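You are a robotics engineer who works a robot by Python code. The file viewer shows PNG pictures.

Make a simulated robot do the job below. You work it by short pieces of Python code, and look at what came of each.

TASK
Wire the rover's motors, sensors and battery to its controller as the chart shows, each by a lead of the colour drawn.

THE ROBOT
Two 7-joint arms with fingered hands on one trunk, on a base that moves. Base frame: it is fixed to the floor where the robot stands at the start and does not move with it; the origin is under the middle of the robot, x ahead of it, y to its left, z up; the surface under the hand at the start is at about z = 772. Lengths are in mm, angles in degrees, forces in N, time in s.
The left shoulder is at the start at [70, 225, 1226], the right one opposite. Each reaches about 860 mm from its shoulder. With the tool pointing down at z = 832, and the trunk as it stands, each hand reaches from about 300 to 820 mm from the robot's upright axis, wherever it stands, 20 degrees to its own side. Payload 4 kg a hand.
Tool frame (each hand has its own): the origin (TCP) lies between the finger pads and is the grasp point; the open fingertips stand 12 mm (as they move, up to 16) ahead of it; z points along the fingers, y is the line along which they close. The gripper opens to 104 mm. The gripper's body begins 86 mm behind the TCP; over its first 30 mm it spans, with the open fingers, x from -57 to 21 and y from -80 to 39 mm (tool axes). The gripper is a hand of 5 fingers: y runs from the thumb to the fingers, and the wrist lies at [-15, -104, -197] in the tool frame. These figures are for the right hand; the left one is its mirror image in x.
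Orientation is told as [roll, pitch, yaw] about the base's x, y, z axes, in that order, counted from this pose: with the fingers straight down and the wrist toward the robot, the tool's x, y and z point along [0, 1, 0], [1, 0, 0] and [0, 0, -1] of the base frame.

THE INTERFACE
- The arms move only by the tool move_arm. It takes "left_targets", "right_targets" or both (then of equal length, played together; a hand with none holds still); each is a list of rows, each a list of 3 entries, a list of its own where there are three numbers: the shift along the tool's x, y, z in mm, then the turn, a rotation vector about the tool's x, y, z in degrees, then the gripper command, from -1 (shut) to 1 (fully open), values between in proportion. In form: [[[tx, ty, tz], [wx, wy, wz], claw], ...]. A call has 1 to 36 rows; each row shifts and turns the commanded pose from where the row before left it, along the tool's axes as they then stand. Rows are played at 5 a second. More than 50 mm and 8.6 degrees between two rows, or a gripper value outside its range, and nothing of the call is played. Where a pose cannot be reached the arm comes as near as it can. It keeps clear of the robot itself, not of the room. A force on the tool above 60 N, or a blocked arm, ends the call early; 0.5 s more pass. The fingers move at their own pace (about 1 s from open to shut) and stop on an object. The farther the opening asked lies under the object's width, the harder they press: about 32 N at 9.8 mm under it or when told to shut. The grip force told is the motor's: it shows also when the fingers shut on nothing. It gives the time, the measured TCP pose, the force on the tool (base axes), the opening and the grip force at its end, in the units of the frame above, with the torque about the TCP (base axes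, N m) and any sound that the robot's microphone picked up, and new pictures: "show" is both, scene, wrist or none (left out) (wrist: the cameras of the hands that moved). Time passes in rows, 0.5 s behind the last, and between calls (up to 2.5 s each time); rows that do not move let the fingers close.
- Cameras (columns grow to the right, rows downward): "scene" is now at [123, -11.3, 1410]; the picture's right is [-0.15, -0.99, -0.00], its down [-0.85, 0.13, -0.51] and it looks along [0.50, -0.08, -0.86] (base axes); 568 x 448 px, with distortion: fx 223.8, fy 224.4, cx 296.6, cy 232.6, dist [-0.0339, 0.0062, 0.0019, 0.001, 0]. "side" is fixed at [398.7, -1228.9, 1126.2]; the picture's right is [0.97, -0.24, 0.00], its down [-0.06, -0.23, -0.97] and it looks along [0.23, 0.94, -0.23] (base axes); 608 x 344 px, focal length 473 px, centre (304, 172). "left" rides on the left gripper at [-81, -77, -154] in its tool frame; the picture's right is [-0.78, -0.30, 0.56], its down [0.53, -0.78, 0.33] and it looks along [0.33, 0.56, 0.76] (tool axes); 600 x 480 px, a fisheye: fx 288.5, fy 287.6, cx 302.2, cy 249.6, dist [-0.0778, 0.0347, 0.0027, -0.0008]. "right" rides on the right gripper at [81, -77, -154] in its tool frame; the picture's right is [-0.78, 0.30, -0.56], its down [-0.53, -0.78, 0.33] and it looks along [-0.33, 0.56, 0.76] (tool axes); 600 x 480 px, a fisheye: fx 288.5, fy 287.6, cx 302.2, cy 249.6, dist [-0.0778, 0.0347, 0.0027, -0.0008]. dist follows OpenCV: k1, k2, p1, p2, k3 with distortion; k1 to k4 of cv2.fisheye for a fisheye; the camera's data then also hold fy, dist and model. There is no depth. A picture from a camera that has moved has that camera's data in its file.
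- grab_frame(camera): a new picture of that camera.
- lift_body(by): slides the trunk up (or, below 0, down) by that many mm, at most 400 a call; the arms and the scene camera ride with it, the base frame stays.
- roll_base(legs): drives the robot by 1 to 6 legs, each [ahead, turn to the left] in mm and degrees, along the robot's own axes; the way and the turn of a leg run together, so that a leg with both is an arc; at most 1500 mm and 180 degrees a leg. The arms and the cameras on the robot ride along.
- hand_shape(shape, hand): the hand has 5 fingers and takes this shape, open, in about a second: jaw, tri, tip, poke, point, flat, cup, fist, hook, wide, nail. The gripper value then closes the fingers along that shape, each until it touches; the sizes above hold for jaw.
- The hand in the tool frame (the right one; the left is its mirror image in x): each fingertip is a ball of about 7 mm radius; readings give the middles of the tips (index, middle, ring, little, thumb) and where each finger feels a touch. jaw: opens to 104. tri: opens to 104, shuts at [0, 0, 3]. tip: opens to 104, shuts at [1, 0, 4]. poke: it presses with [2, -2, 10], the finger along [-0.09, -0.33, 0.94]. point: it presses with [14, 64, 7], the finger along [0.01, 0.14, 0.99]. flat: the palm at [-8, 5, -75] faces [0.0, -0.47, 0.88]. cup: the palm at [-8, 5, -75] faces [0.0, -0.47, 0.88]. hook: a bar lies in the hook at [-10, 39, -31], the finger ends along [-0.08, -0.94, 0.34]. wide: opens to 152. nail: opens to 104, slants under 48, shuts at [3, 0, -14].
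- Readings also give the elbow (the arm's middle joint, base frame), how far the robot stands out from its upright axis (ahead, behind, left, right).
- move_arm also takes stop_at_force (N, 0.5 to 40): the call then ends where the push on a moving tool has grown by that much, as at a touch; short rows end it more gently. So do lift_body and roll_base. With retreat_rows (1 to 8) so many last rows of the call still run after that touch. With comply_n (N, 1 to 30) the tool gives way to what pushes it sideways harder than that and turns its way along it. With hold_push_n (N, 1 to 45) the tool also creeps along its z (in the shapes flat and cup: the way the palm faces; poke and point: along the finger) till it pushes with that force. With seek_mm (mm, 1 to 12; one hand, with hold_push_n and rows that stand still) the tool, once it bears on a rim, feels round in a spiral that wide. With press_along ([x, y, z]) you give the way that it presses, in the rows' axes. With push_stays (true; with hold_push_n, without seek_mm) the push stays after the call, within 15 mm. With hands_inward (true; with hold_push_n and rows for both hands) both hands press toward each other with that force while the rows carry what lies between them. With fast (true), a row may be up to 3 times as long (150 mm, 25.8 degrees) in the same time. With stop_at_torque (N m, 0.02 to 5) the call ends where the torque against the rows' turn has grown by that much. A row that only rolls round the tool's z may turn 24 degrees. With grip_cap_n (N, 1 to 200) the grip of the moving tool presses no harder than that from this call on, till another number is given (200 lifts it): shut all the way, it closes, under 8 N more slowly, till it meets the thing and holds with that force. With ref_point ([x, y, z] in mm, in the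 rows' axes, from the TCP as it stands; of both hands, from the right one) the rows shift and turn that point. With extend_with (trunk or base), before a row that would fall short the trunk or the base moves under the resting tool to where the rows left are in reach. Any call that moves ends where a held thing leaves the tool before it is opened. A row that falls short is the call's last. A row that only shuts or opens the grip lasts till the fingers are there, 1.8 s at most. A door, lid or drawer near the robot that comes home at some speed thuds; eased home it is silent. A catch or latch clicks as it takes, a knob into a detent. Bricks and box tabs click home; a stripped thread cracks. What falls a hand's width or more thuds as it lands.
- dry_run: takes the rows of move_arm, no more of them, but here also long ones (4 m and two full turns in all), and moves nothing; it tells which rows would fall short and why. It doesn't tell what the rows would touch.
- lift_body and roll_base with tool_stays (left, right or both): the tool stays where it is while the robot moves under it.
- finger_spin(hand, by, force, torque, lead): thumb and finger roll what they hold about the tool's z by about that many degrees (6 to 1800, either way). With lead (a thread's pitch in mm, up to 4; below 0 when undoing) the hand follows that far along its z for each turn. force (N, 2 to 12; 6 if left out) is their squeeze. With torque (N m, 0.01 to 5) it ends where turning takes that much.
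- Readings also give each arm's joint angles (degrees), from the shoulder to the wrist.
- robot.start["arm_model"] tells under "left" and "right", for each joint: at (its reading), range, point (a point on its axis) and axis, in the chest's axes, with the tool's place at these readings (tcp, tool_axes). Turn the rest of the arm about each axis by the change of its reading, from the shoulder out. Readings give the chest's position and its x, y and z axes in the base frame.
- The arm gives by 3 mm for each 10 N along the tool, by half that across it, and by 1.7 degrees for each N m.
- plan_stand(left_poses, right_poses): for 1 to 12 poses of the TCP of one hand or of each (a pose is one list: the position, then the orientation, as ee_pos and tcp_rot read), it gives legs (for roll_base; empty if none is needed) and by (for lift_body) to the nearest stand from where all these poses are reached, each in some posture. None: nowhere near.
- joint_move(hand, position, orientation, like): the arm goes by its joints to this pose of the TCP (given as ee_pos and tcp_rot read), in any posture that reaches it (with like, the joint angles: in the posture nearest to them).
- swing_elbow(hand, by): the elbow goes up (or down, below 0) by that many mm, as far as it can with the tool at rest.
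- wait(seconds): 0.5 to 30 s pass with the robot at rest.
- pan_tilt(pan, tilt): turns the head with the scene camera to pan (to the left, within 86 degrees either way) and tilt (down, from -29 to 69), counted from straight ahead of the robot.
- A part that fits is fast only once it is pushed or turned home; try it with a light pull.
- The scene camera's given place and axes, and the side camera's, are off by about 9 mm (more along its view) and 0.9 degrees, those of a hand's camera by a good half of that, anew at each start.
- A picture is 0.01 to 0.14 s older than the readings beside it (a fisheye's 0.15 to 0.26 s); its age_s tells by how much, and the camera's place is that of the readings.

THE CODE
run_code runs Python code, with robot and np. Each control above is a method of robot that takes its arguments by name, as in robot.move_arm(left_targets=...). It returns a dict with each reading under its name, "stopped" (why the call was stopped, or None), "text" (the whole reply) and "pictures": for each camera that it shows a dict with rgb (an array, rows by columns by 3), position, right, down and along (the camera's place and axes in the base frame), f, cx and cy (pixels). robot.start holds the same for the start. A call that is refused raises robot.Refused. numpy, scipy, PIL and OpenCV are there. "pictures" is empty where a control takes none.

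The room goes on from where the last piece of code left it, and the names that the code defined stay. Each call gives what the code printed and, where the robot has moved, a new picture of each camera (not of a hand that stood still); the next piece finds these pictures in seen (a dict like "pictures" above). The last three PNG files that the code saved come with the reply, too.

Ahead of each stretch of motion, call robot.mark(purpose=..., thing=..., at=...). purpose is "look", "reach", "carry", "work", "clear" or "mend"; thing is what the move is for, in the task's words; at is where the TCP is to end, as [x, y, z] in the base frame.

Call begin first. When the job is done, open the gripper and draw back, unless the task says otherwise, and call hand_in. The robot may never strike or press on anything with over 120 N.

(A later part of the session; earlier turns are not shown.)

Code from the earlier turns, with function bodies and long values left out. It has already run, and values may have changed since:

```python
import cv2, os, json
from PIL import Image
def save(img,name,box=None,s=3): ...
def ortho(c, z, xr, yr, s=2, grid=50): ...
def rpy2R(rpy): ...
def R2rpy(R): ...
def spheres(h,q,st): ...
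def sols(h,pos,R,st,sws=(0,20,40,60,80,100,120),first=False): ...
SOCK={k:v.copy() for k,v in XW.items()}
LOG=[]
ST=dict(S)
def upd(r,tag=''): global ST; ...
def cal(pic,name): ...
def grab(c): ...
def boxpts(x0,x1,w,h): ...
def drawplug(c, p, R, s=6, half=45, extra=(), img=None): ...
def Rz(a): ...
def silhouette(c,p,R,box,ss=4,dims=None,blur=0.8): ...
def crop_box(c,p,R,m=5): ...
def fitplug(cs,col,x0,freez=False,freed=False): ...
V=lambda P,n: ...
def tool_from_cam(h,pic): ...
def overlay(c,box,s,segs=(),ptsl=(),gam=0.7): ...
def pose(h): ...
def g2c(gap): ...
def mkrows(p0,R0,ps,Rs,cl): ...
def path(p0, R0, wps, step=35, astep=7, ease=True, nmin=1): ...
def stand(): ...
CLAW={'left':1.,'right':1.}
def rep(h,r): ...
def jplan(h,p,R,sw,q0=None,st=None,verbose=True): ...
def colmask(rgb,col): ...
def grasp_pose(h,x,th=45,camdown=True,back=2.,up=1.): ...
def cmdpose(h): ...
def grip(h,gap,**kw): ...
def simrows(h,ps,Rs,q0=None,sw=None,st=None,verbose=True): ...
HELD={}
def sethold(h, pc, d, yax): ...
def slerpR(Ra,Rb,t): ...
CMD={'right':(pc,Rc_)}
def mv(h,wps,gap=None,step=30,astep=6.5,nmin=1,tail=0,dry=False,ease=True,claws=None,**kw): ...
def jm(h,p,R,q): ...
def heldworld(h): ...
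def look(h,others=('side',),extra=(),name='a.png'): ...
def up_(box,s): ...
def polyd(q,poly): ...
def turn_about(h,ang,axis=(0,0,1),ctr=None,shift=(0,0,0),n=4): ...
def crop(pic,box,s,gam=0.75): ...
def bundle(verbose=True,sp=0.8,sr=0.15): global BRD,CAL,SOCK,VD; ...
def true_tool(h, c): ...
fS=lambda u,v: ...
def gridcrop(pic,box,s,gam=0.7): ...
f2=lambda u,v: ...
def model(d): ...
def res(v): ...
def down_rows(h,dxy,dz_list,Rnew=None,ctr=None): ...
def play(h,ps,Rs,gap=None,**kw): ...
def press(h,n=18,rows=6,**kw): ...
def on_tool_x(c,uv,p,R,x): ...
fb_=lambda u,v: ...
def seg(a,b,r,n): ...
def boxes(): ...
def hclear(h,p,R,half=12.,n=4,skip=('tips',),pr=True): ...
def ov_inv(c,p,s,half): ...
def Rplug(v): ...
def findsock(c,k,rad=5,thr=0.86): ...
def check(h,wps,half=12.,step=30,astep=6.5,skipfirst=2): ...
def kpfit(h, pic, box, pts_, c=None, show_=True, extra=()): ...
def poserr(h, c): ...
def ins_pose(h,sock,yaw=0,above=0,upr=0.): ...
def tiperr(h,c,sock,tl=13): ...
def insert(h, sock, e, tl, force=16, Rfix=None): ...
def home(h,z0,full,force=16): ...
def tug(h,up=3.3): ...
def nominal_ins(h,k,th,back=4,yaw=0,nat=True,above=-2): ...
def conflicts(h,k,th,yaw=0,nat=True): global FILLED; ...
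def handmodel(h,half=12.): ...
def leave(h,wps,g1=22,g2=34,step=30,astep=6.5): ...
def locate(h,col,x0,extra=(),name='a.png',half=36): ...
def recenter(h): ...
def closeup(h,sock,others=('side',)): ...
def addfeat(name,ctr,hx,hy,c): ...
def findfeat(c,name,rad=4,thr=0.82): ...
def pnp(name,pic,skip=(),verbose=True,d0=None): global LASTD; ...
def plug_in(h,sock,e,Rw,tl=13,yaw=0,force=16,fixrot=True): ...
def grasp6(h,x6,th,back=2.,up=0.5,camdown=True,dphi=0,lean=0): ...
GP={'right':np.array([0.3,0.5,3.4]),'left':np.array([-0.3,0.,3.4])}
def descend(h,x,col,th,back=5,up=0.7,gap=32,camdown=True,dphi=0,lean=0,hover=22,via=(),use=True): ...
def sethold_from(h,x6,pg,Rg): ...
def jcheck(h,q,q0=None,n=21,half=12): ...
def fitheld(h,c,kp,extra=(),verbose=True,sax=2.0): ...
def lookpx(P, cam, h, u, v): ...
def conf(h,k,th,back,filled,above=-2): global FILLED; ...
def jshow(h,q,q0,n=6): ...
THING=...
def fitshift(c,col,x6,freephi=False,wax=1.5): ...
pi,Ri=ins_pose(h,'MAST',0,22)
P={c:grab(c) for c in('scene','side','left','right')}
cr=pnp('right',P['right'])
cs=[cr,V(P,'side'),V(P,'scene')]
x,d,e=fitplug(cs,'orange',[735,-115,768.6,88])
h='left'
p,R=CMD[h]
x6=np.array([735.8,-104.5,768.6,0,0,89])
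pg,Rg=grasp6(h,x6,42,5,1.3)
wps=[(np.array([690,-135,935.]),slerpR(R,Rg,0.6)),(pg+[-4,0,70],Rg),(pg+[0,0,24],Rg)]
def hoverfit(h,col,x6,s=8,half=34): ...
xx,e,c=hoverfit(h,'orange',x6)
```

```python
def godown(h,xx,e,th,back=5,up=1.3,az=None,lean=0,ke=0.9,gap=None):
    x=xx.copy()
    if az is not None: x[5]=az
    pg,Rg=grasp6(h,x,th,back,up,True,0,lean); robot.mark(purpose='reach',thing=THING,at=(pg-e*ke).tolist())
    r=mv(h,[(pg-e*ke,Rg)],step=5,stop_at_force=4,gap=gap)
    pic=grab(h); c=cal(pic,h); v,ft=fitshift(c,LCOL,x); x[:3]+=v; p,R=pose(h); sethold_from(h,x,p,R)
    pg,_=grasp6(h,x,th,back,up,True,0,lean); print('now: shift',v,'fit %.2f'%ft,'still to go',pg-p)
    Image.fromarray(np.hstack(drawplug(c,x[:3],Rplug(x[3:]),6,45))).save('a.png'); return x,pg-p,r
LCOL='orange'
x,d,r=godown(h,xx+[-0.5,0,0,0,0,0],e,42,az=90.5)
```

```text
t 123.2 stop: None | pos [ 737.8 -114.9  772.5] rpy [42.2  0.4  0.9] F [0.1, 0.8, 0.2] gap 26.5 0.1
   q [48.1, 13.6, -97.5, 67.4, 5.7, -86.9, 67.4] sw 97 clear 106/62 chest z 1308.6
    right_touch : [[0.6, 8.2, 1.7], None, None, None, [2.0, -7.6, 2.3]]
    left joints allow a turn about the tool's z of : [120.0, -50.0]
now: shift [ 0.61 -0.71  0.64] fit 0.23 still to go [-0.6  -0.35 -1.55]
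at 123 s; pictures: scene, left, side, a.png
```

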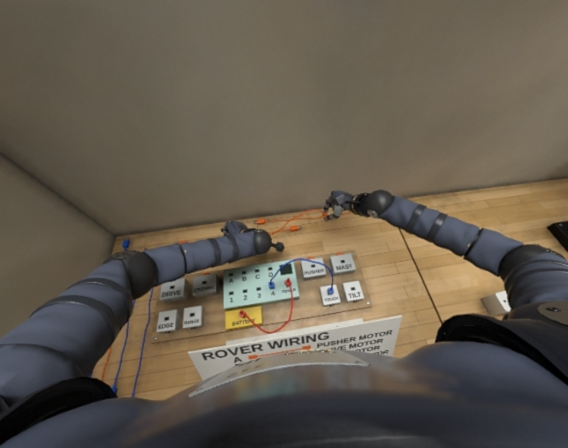

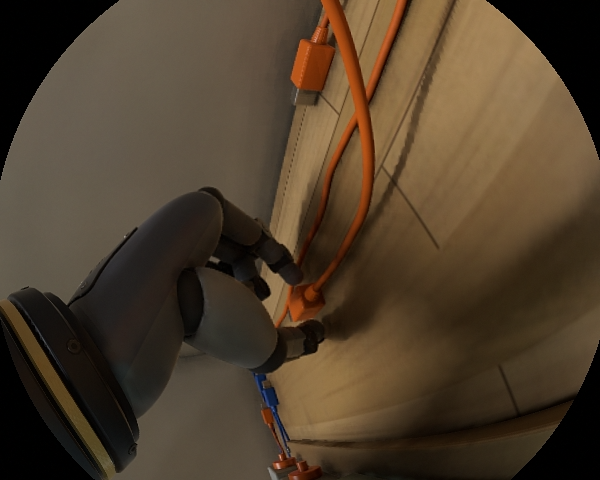

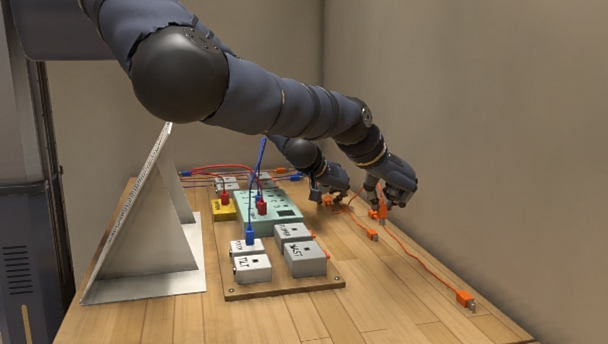

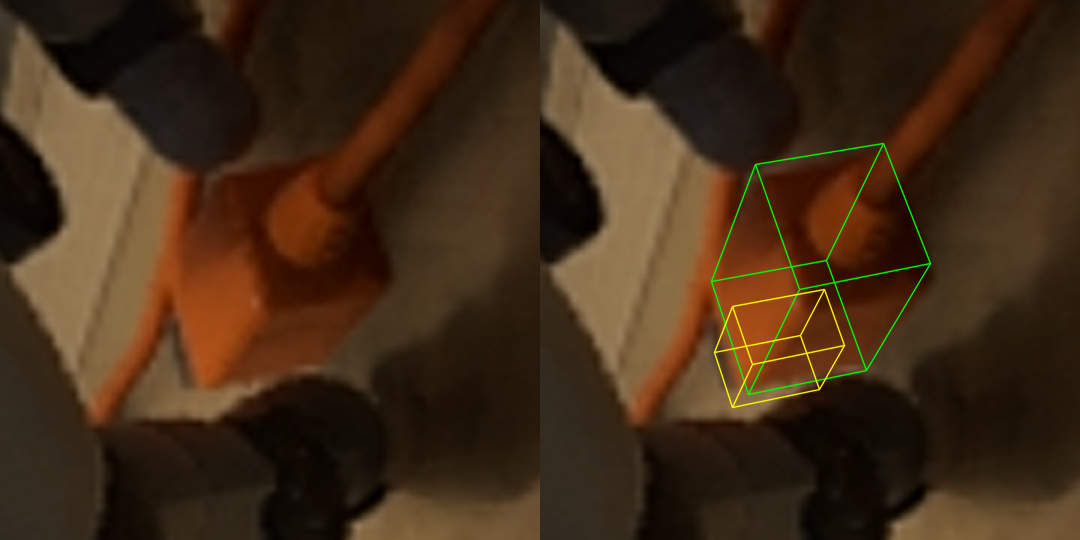

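```python
def pinch(h,x,d=(0,0,0),dyaw=0):
    p,R=CMD[h]; d=np.array(d,float); rows=[]; R2=Rz(dyaw)@R; c=p+R@GP[h]; p2=c+d-R2@GP[h]
    if np.linalg.norm(d)>0.3 or dyaw: rows=mkrows(p,R,[p2],[R2],[CLAW[h]]); CMD[h]=(p2,R2)
    r=upd(robot.move_arm(**{h+'_targets':rows+[[[0,0,0],[0,0,0],-1]]}),'pinch'); CLAW[h]=-1.; rep(h,r); print('   tips',r[h+'_fingertips'][0],r[h+'_fingertips'][4])
    sethold_from(h,x,*pose(h)); recenter(h); print(HELD[h][0],HELD[h][1][:,0]); return r
x[5]=94
r=pinch(h,x,[-0.6,0,-1.2],2)
P=look(h,('right',))
```

```text
t 124.4 stop: None | pos [ 737.2 -113.1  769.7] rpy [42.2 -0.1  2.6] F [0.2, 0.4, 1.6] gap 11.6 27.3
   q [47.7, 12.8, -96.9, 66.0, 5.7, -87.5, 68.2] sw 97 clear 103/62 chest z 1308.6
    left_touch : [[-0.7, 11.1, 8.0], None, None, None, [0.5, -8.0, 3.2]]
    right_touch : [[1.1, 8.1, 2.2], None, None, None, [1.9, -7.6, 1.9]]
    left joints allow a turn about the tool's z of : [110.0, -40.0]
   tips [0.0, 12.2, 3.8] [-0.2, -14.2, 4.2]
[ 1.77 -1.    5.34] [ 0.74 -0.01  0.67]
at 125 s; pictures: scene, left, side, a.png
```

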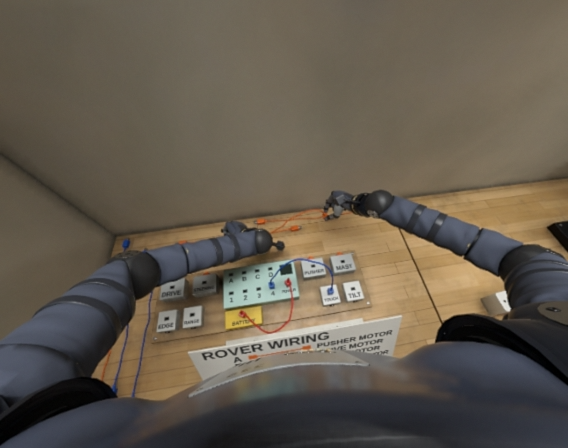

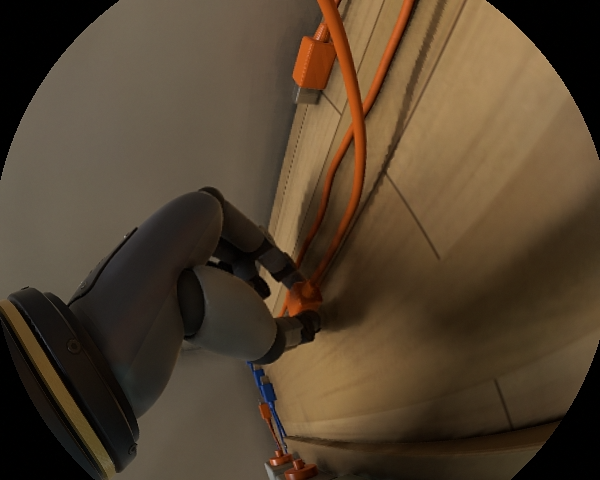

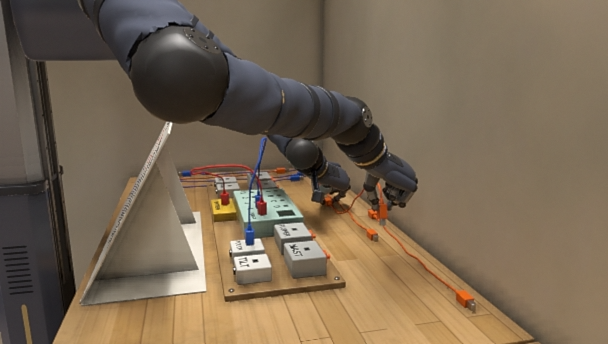

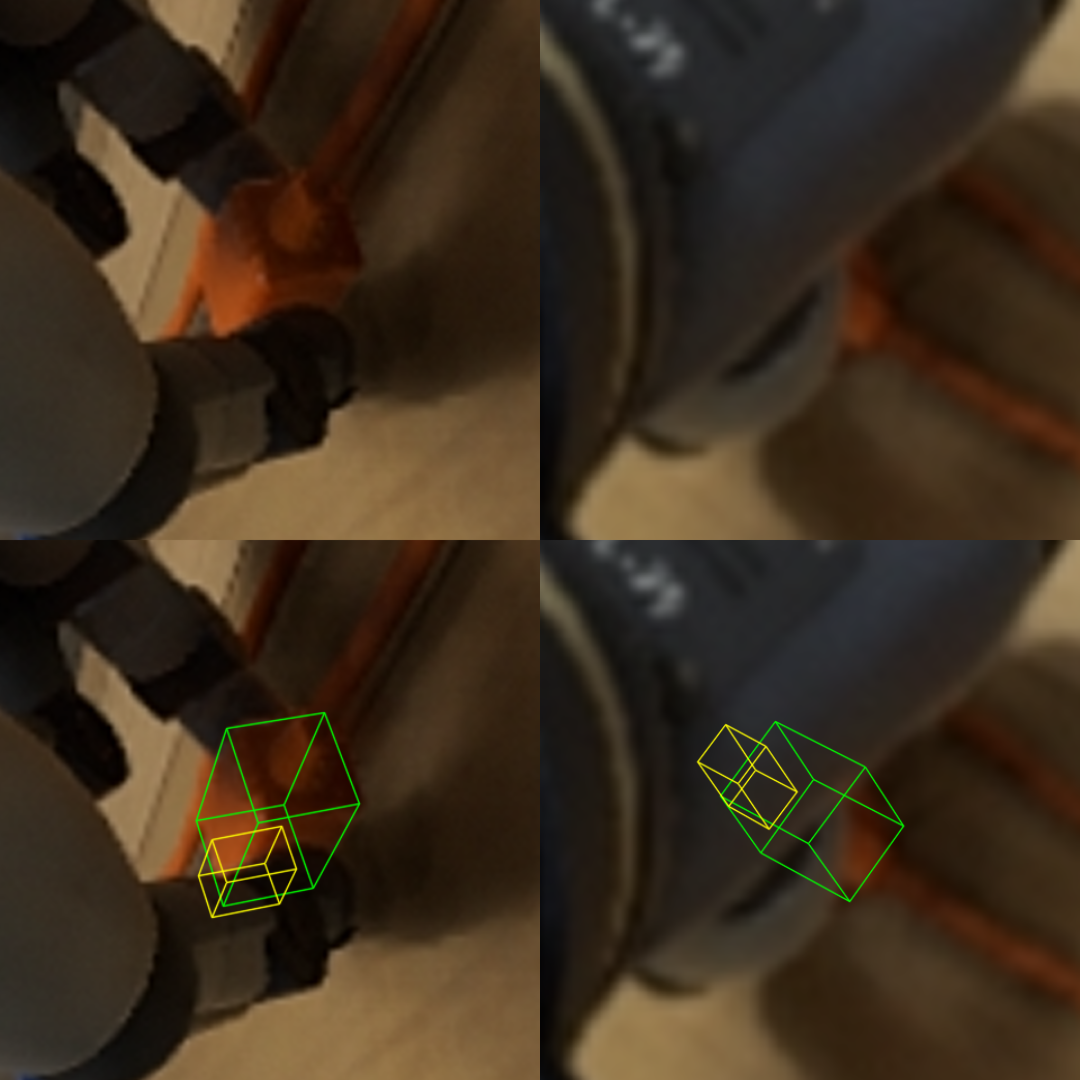

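```python
def mv2(wl,wr,gl=None,gr=None,step=30,astep=6.5,dry=False,**kw):
    W={'left':wl,'right':wr}; n=max(len(path(*CMD[h],W[h],step,astep)[0]) for h in W); PP={h:path(*CMD[h],W[h],step,astep,True,n) for h in W}
    cl={h:(CLAW[h] if g is None else g2c(g)) for h,g in(('left',gl),('right',gr))}
    rows={h+'_targets':mkrows(*CMD[h],*PP[h],[cl[h]]*n) for h in W}
    if dry:
        o={h:simrows(h,*PP[h]) for h in W}; print(robot.dry_run(**rows)['text'].split('\n')[0]); dm=[]
        for a,b in zip(o['left'],o['right']):
            A,ra,_=spheres('left',a[0],stand()); B,rb,_=spheres('right',b[0],stand()); dm.append((np.linalg.norm(A[:,None]-B[None],axis=2)-ra[:,None]-rb[None]).min())
        print('arms apart %.0f'%min(dm),'span',[int(np.linalg.norm(a-b)) for a,b in zip(PP['left'][0],PP['right'][0])])
        for h in W: print(h,min((hclear(h,p,R,10,pr=False) for p,R in list(zip(*PP[h]))[2:]),key=lambda t:t[1]))
        return o
    r=upd(robot.move_arm(**rows,**kw),'mv2')
    for h in W:
        CLAW[h]=cl[h]; CMD[h]=(PP[h][0][-1],PP[h][1][-1])
        if r['stopped']: CMD[h]=cmdpose(h)
        rep(h,r)
    return r
h='left'; pl,Rl=ins_pose(h,'C',0,22); print(pl,R2rpy(Rl)); p,R=CMD[h]
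wl=[(p+[-3,-8,32],rpy2R([39,0,8])),(np.array([700,-175,840.]),rpy2R([20,0,28])),(np.array([670,-205,868.]),rpy2R([-12,0,28]))]
o=check(h,wl,5); q0=o[-1][0]
ps,Rs=path(*wl[-1],[(pl+[25,0,18],rpy2R([-40,0,8])),(pl,Rl),(pl-[0,0,22],Rl)]); o2=simrows(h,ps,Rs,q0=q0); print([(a[0][5].round(),round(a[2])) for a in o2])
for sw,q,c_,w_ in sols(h,pl,Rl,stand(),(50,60,70,80,90,100,110)): print(sw,q.round(),round(c_),round(w_))
pw=np.array([665,-478,878.]); Rw_=rpy2R([42,0,-14])
qs=jplan('right',pw,Rw_,45); jshow('right',qs[0],np.array(ST['right_joint angles']))
```

```text
[ 597.23 -207.58  853.25] [-47.78  -0.72   0.03]
n 12 ok True end [ 36.  30. -76. 109.   4. -88. 107.] sw 78 clear min [92. 59.] end [ 92. 139.] maxstep 6.0 min|j6| 88.0
every row is in reach
hand min (('thumb', 'table'), np.float64(53.12083097264417)) row 2 of 12
other arm 88
n 9 ok True end [ 15.  50. -69. 106. -22. -16. 124.] sw 77 clear min [75. 74.] end [90. 84.] maxstep 10.0 min|j6| 16.0
[(np.float64(-84.0), 78), (np.float64(-76.0), 78), (np.float64(-67.0), 79), (np.float64(-58.0), 79), (np.float64(-48.0), 79), (np.float64(-38.0), 80), (np.float64(-28.0), 80), (np.float64(-18.0), 78), (np.float64(-16.0), 77)]
50 [ -8.  38. -35. 110.  33. -23.  52.] 69 127
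60 [ -1.  44. -45. 110.  18. -19.  73.] 77 103
70 [  8.  49. -58. 110.  -1. -18. 100.] 82 84
80 [ 20.  52. -73. 110. -21. -19. 126.] 86 73
90 [ 33.  54. -90. 110. -35. -23. 147.] 90 70
100 [  46.   52. -106.  110.  -43.  -29.  162.] 92 74
[ -8.  42. -20. 109.  36. -31.  55.] min clear [86. 64.] tcp [[736, -465, 866], [720, -451, 867], [706, -446, 870], [693, -449, 873], [679, -460, 876], [665, -478, 878]]
[  -8.   42.  -20.  109. -144.   31. -125.] min clear [86. 47.] tcp [[736, -465, 866], [787, -496, 905], [802, -492, 979], [764, -448, 1021], [704, -418, 975], [665, -478, 878]]
  tcp [ 736. -465.  866.] cam [ 650. -452. 1053.] wrist [ 633. -560. 1040.]
  tcp [ 720. -451.  867.] cam [ 635. -452. 1055.] wrist [ 614. -557. 1033.]
  tcp [ 706. -446.  870.] cam [ 620. -458. 1057.] wrist [ 595. -560. 1026.]
  tcp [ 693. -449.  873.] cam [ 604. -468. 1058.] wrist [ 575. -567. 1021.]
  tcp [ 679. -460.  876.] cam [ 589. -483. 1059.] wrist [ 553. -577. 1017.]
  tcp [ 665. -478.  878.] cam [ 571. -502. 1060.] wrist [ 529. -592. 1014.]
at 125 s; pictures: scene, side
```

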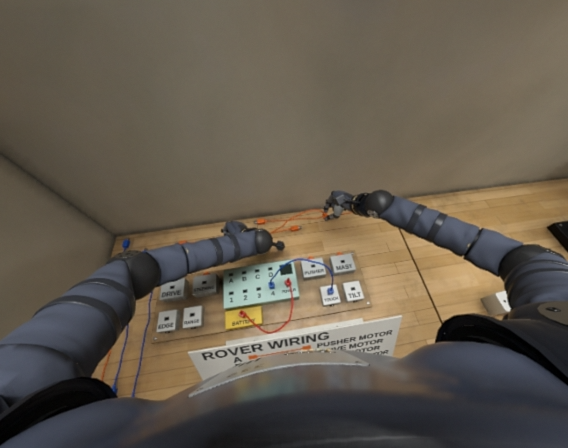

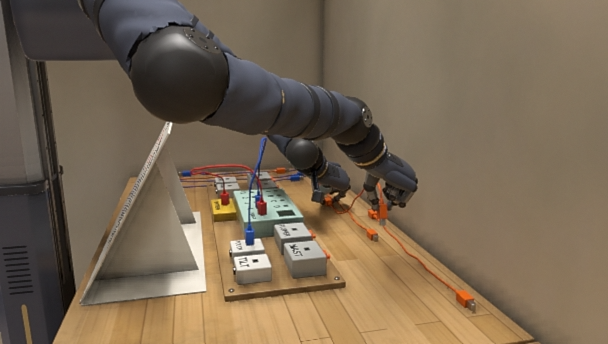

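```python
robot.mark(purpose='carry',thing=THING,at=pl.tolist())
r=mv('left',wl)
if not r['stopped']:
    robot.mark(purpose='carry',thing=THING,at=pi.tolist())
    r=jm('right',pw,Rw_,qs[0])
def snap(sb=(130,160,420,330),db=(180,90,480,310)):
    P={c:grab(c) for c in('scene','side','left','right')}
    save(P['scene']['rgb'],'a.png',sb,4); save(P['side']['rgb'],'b.png',db,4)
    Image.fromarray(np.hstack([cv2.resize(P[c]['rgb'],None,fx=1.5,fy=1.5,interpolation=cv2.INTER_CUBIC) for c in('left','right')])).save('c.png'); return P
P=snap()
```

```text
t 127.5 stop: None | pos [ 671.9 -205.6  867.7] rpy [-11.8   0.1  28.3] F [-0.5, -0.2, 0.3] gap 12.2 14.4
   q [37.1, 29.5, -76.7, 109.0, 4.3, -88.5, 107.6] sw 79 clear 94/139 chest z 1309.1
    left_touch : [[0.2, 7.7, 3.6], None, None, None, [-1.0, -8.1, 2.2]]
    right_touch : [[1.9, 6.3, 1.8], None, None, None, [1.7, -9.2, 2.8]]
    left joints allow a turn about the tool's z of : [360.0, -80.0]
t 129.4 stop: None | pos [ 665.3 -477.4  879.5] rpy [ 41.8   0.1 -14. ] F [0.0, 0.3, 0.0] gap 16.2 31.9
   q [-8.0, 41.2, -19.2, 109.3, 36.9, -32.0, 53.7] sw 44 clear 85/147 chest z 1308.9
    left_touch : [[0.4, 7.4, 4.0], None, None, None, [-0.5, -7.5, 1.8]]
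    right_touch : [[1.9, 7.3, 2.2], None, None, None, [2.7, -9.6, 2.5]]
at 129 s; pictures: scene, right, left, side, a.png, b.png, c.png
```

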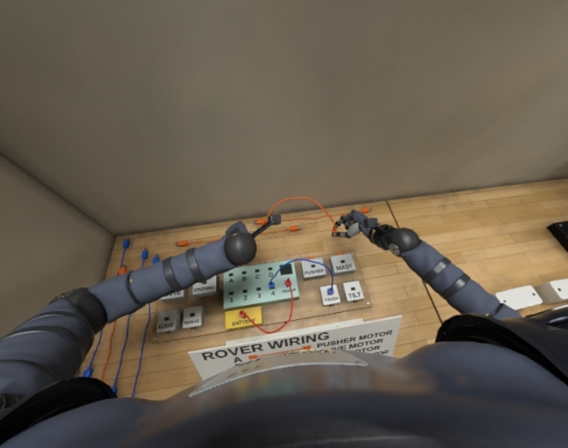

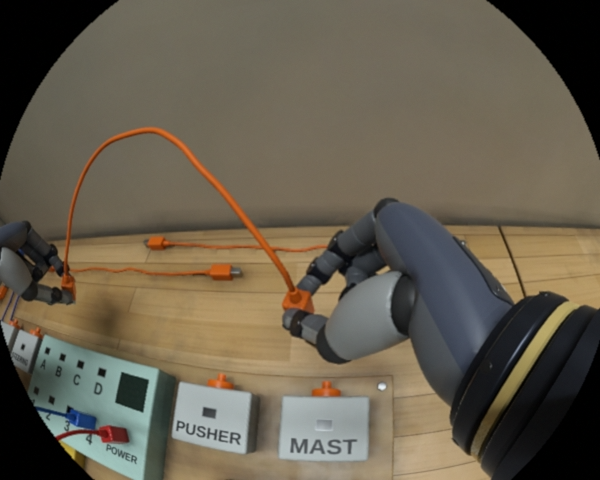

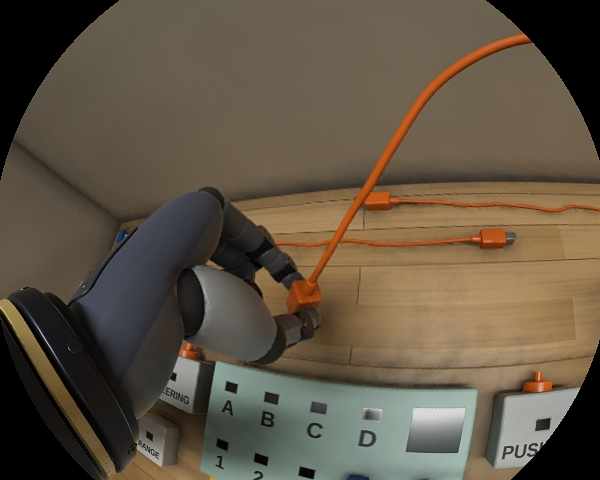

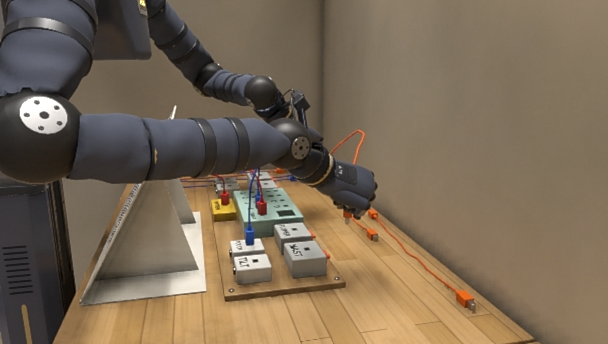

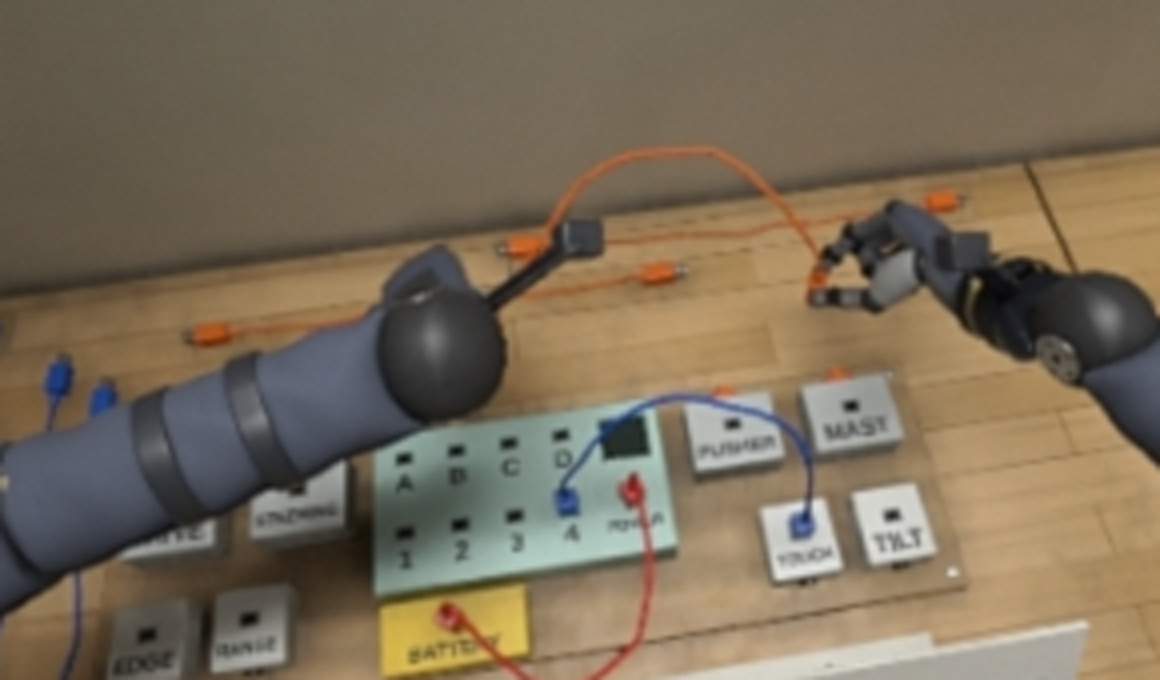

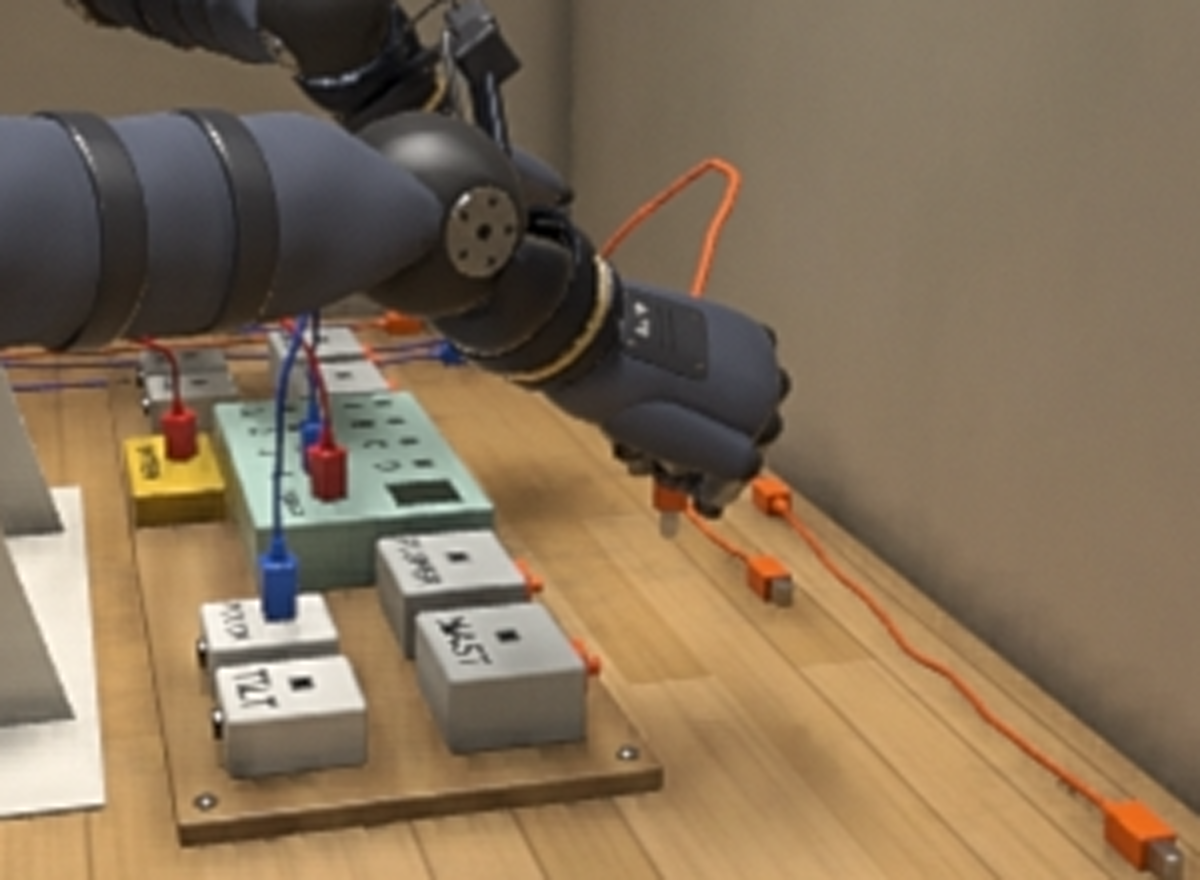

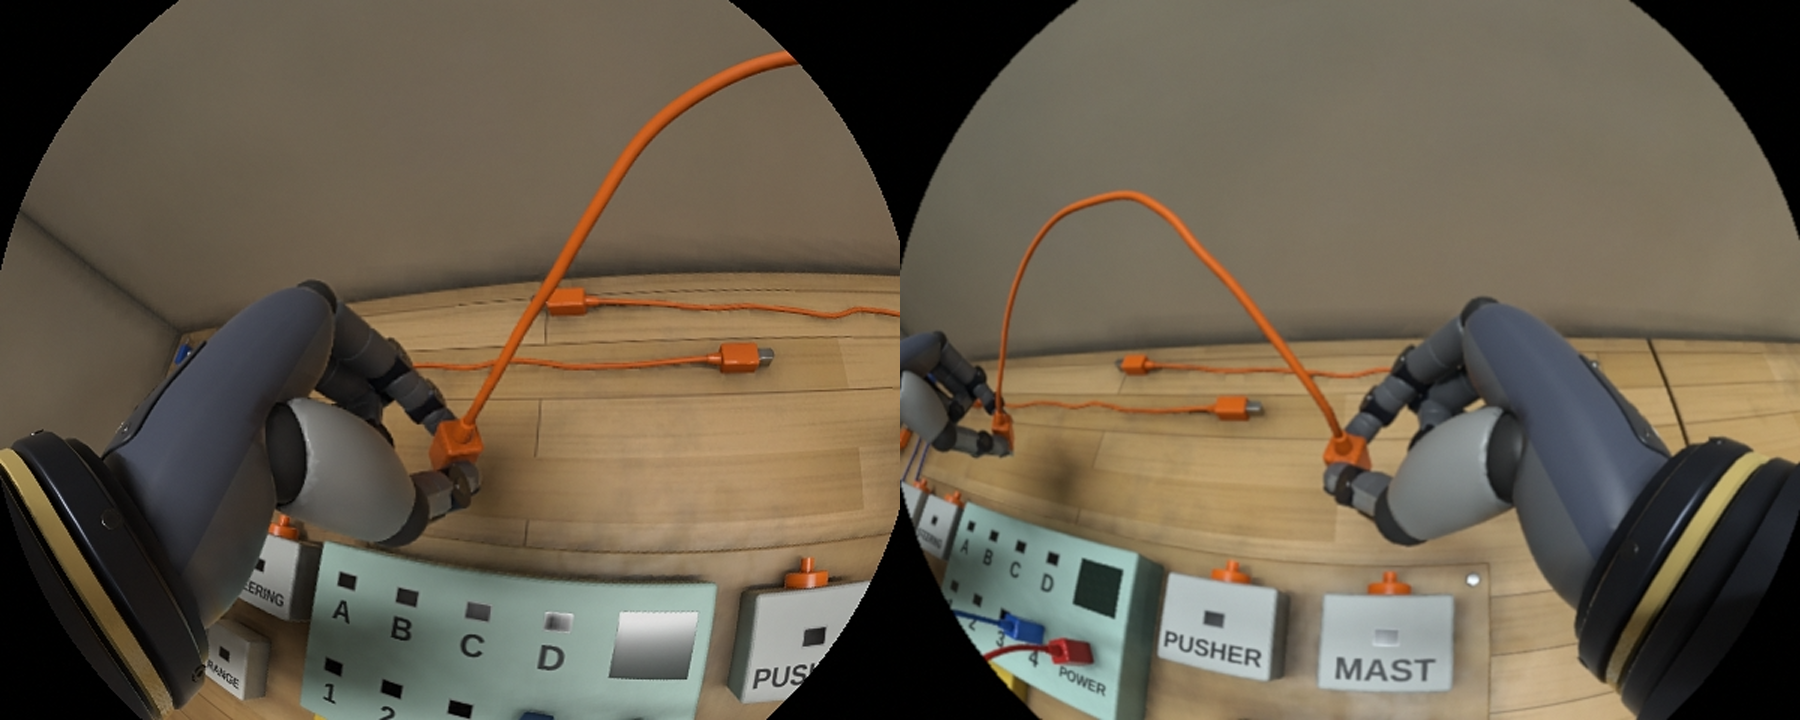

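```python
print([(t,r_.get('left_finger_force'),r_.get('right_finger_force')) for t,r_ in LOG if t=='press'])
wl=[(pl+[28,0,14],rpy2R([-38,0,9])),(pl,Rl)]; wr=[(pi+[30,4,14],rpy2R([45,0,-5])),(pi,Ri)]
o=mv2(wl,wr,step=20,dry=True)
```

```text
[('press', 0.0, 32.1), ('press', 32.1, 0.1), ('press', 32.1, 0.1), ('press', 0.0, 32.0)]
n 8 ok True end [ 18.  52. -72. 110. -19. -19. 124.] sw 79 clear min [74. 74.] end [86. 74.] maxstep 11.0 min|j6| 19.0
n 8 ok True end [ 16.  69. -69. 106.  74.   5.  35.] sw 86 clear min [ 90. 153.] end [107. 215.] maxstep 18.0 min|j6| 1.0
every row is in reach
arms apart 183 span [275, 278, 280, 283, 285, 286, 288, 288]
left (('little', 'ctrl'), np.float64(31.10904039269201))
right (('thumb', 'MASTbox'), np.float64(39.94906825639919))
at 129 s; pictures: scene, side
```

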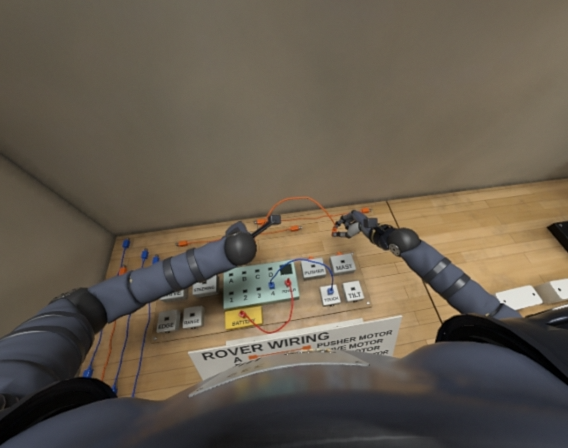

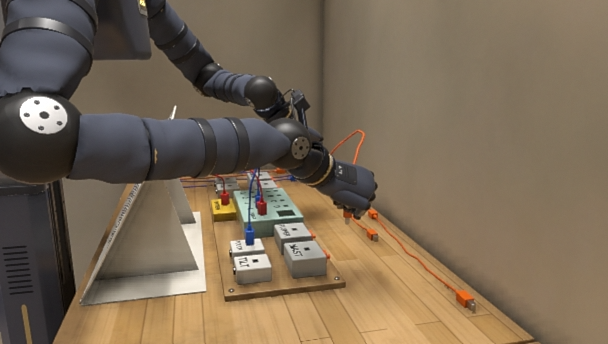

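```python
robot.mark(purpose='carry',thing=THING,at=pl.tolist())
r=mv('left',wl,step=20)
qs=jplan('right',pi,Ri,46); jshow('right',qs[0],np.array(ST['right_joint angles']))
robot.mark(purpose='carry',thing=THING,at=pi.tolist())
r=jm('right',pi,Ri,qs[0])
Pl=closeup('left','C',('right',)); import shutil; shutil.copy('c.png','cl.png')
Pr=closeup('right','MAST',('side','left'))
```

```text
t 131.5 stop: None | pos [ 598.1 -205.7  853. ] rpy [-47.8  -0.6   0.4] F [-0.1, -0.7, -0.8] gap 12.5 14.4
   q [17.7, 52.2, -70.6, 110.6, -18.1, -19.4, 122.5] sw 78 clear 84/74 chest z 1308.7
    left_touch : [[-0.7, 8.0, 3.6], None, None, None, [-1.7, -7.9, 1.4]]
    right_touch : [[1.2, 6.8, 1.6], None, None, None, [-0.1, -9.2, 1.4]]
    left joints allow a turn about the tool's z of : [320.0, -150.0]
[-21.  44. -11. 106.  83. -29.   3.] min clear [ 85. 147.] tcp [[665, -479, 878], [645, -480, 868], [627, -483, 861], [611, -486, 856], [597, -490, 854], [585, -496, 854]]
  tcp [ 665. -479.  878.] cam [ 572. -502. 1061.] wrist [ 530. -592. 1015.]
  tcp [ 645. -480.  868.] cam [ 558. -511. 1052.] wrist [ 521. -603. 1007.]
  tcp [ 627. -483.  861.] cam [ 544. -521. 1045.] wrist [ 511. -614.  999.]
  tcp [ 611. -486.  856.] cam [ 529. -531. 1040.] wrist [ 501. -625.  992.]
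  tcp [ 597. -490.  854.] cam [ 514. -542. 1036.] wrist [ 491. -637.  985.]
  tcp [ 585. -496.  854.] cam [ 500. -554. 1032.] wrist [ 481. -648.  980.]
t 133.1 stop: None | pos [ 584.1 -495.5  855.2] rpy [45.9 -0.1  0.1] F [-0.6, -0.8, 0.5] gap 15.5 32.0
   q [-20.8, 45.2, -11.4, 106.1, 83.7, -28.0, 2.6] sw 47 clear 107/215 chest z 1308.6
    left_touch : [[-0.7, 8.2, 4.6], None, None, None, [0.2, -8.0, 1.7]]
    right_touch : [[1.2, 6.4, 1.9], None, None, None, [-1.1, -9.2, 2.1]]
at 133 s; pictures: scene, right, left, side, cl.png, a.png, c.png
```

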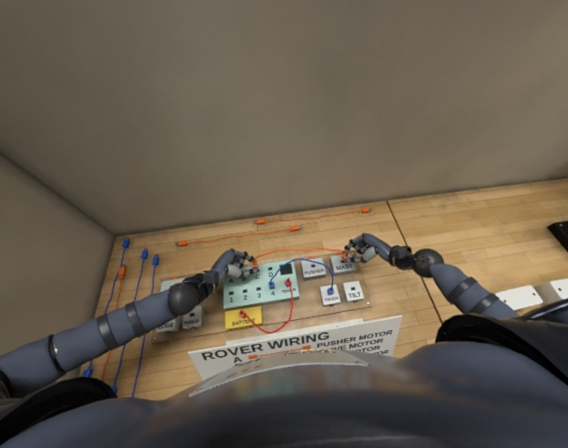

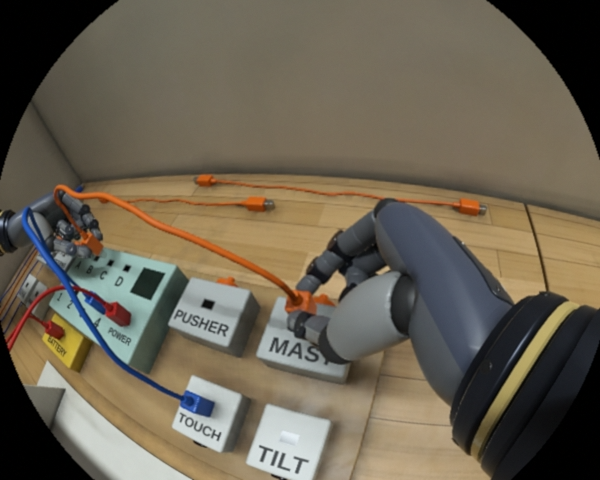

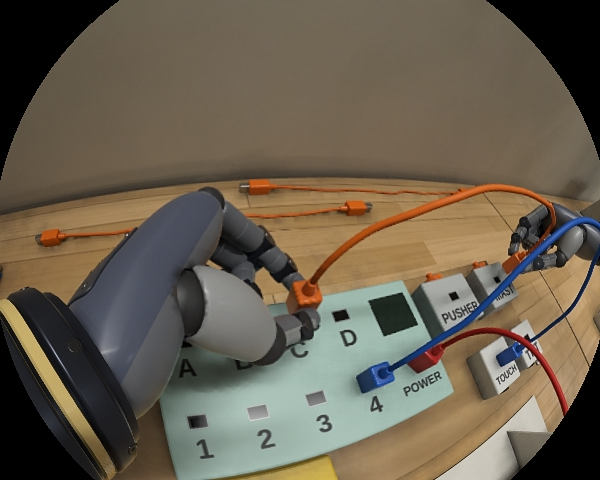

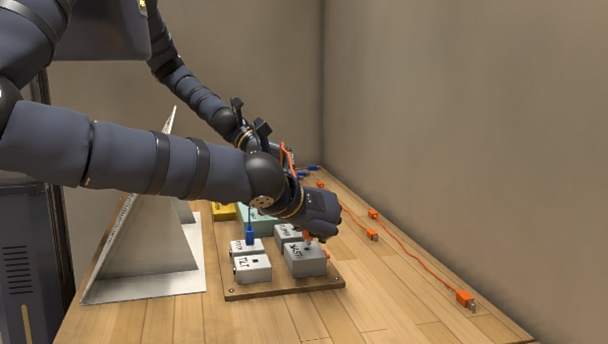

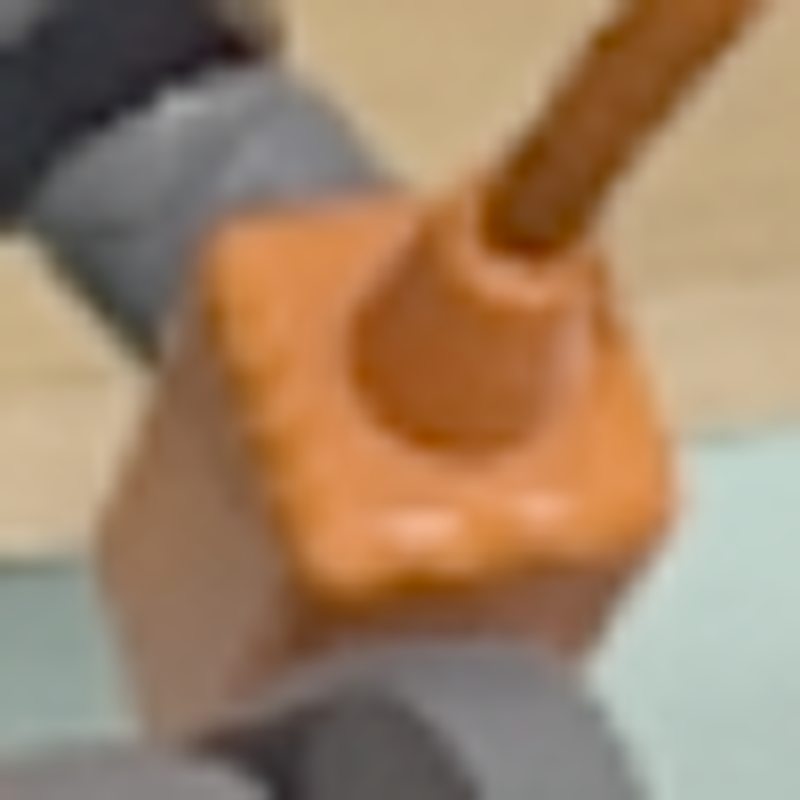

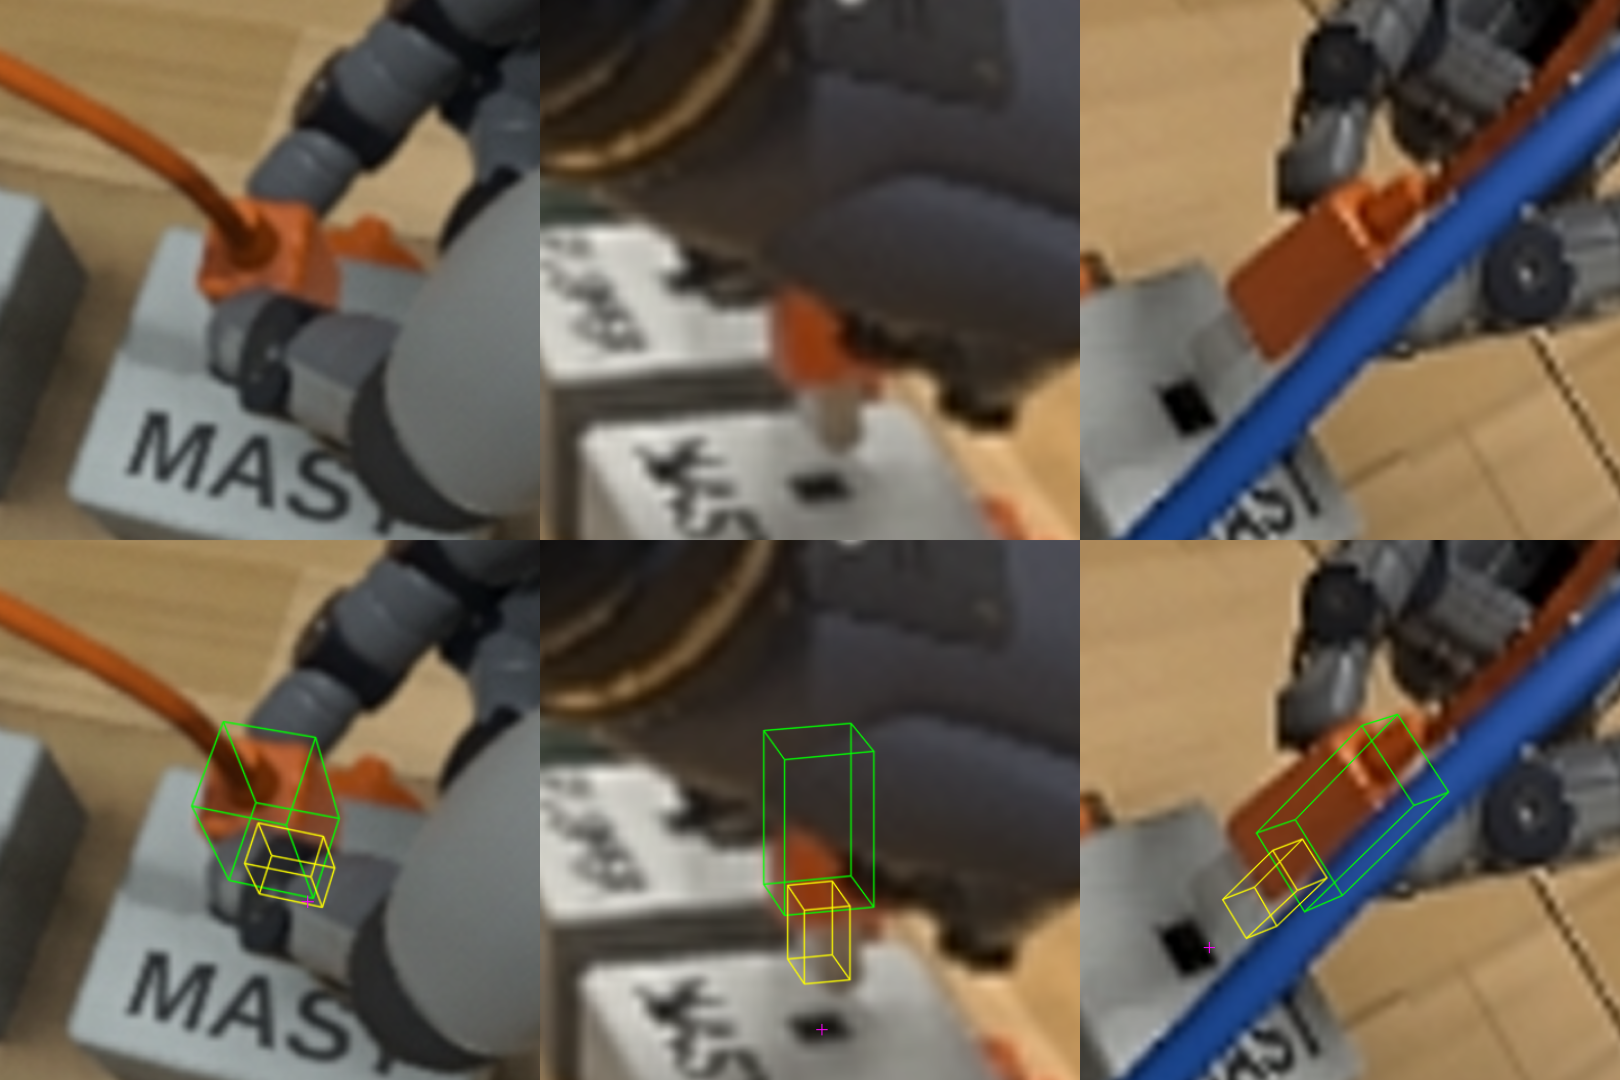

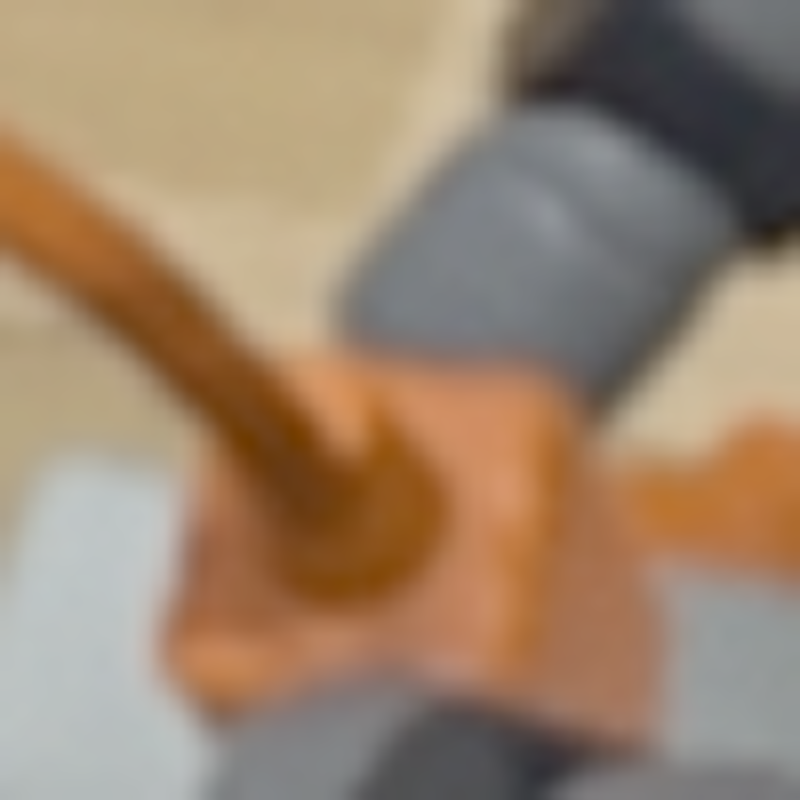

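```python
h='right'; cL=pnp('left',Pr['left']); dL=LASTD.copy(); cR=pnp('right',Pr['right']); dR=LASTD.copy()
cs_,u1=lookpx(Pr,'side',h,296,441); _,u2=lookpx(Pr,'left',h,148,281); _,u3=lookpx(Pr,'left',h,190,362); _,u4=lookpx(Pr,'left',h,255,186)
ex=[(cs_,u1,(27,0,0),0.5),(cL,u2,(13.5,7.5,-7.3),0.6),(cL,u3,(13.5,-7.5,-7.3),0.6),(cL,u4,(-13.5,7.5,-7.3),0.6)]
c=kpfit(h,Pr['right'],(275,268),[(572,368),None,(150,668),(525,718),(355,515),(298,470),(668,620)],c=cR,extra=ex)
eR,RwR=tiperr(h,cR,'MAST',13.5); shutil.copy('k.png','k1.png')
h='left'
c=kpfit(h,Pr['left'],(280,268),[(205,225),None,(690,535),(315,605),(468,355),(530,225),(95,560)],c=cL)
eL,RwL=tiperr(h,cL,'C',13.5)
pw_,Rw2=true_tool(h,cL); pw2=pw_+Rw2@HELD[h][0]
Image.fromarray(np.hstack([drawplug(cR,pw2,RwL,12,26)[0],drawplug(cR,pw2,RwL,12,26,extra=[SOCK['C']])[1]])).save('a.png')
```

```text
pnp left 18 ['D', '1', '3', 'PUSH', 'MAST'] [ 1.49 -1.85 -0.96 -0.33  0.3  -0.01] res med 0.07 max 0.82
pnp right 19 ['B', 'C', 'D', 'PUSH', 'EDGE', 'RANGE'] [-0.63 -2.    3.03 -0.07  0.34  0.37] res med 0.06 max 0.29
held change [-0.46 -1.25  1.08 -4.53 -0.66  5.31] res [-0.6  1.1  0.3  0.2 -3.  -0.6  0.6  1.   0.6 -5.8  0.3 -0.2  1.5 -1.3 -0.7  0.3 -0.   0.3  0.4  0.5]
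held [-3.92 -1.35  8.48] [-0.72  0.09  0.69] [ 0.12  0.99 -0.01]
tip-socket [ 3.69 -0.24  9.51] axis [ 0.09 -0.01 -1.  ] yaw 4.2
held change [-2.17 -0.61 -0.17  2.86  1.67  0.5 ] res [ 2.1  0.2 -0.2 -1.3  0.8 -3.8 -1.3  2.1 -0.4  0.7 -0.1 -0.1]
held [ 0.28 -1.58  3.75] [ 0.76 -0.    0.65] [-0.03  1.    0.04]
tip-socket [-0.21  0.42 12.38] axis [ 0.    0.03 -1.  ] yaw -2.6
at 133 s; pictures: k1.png, k.png, a.png
```

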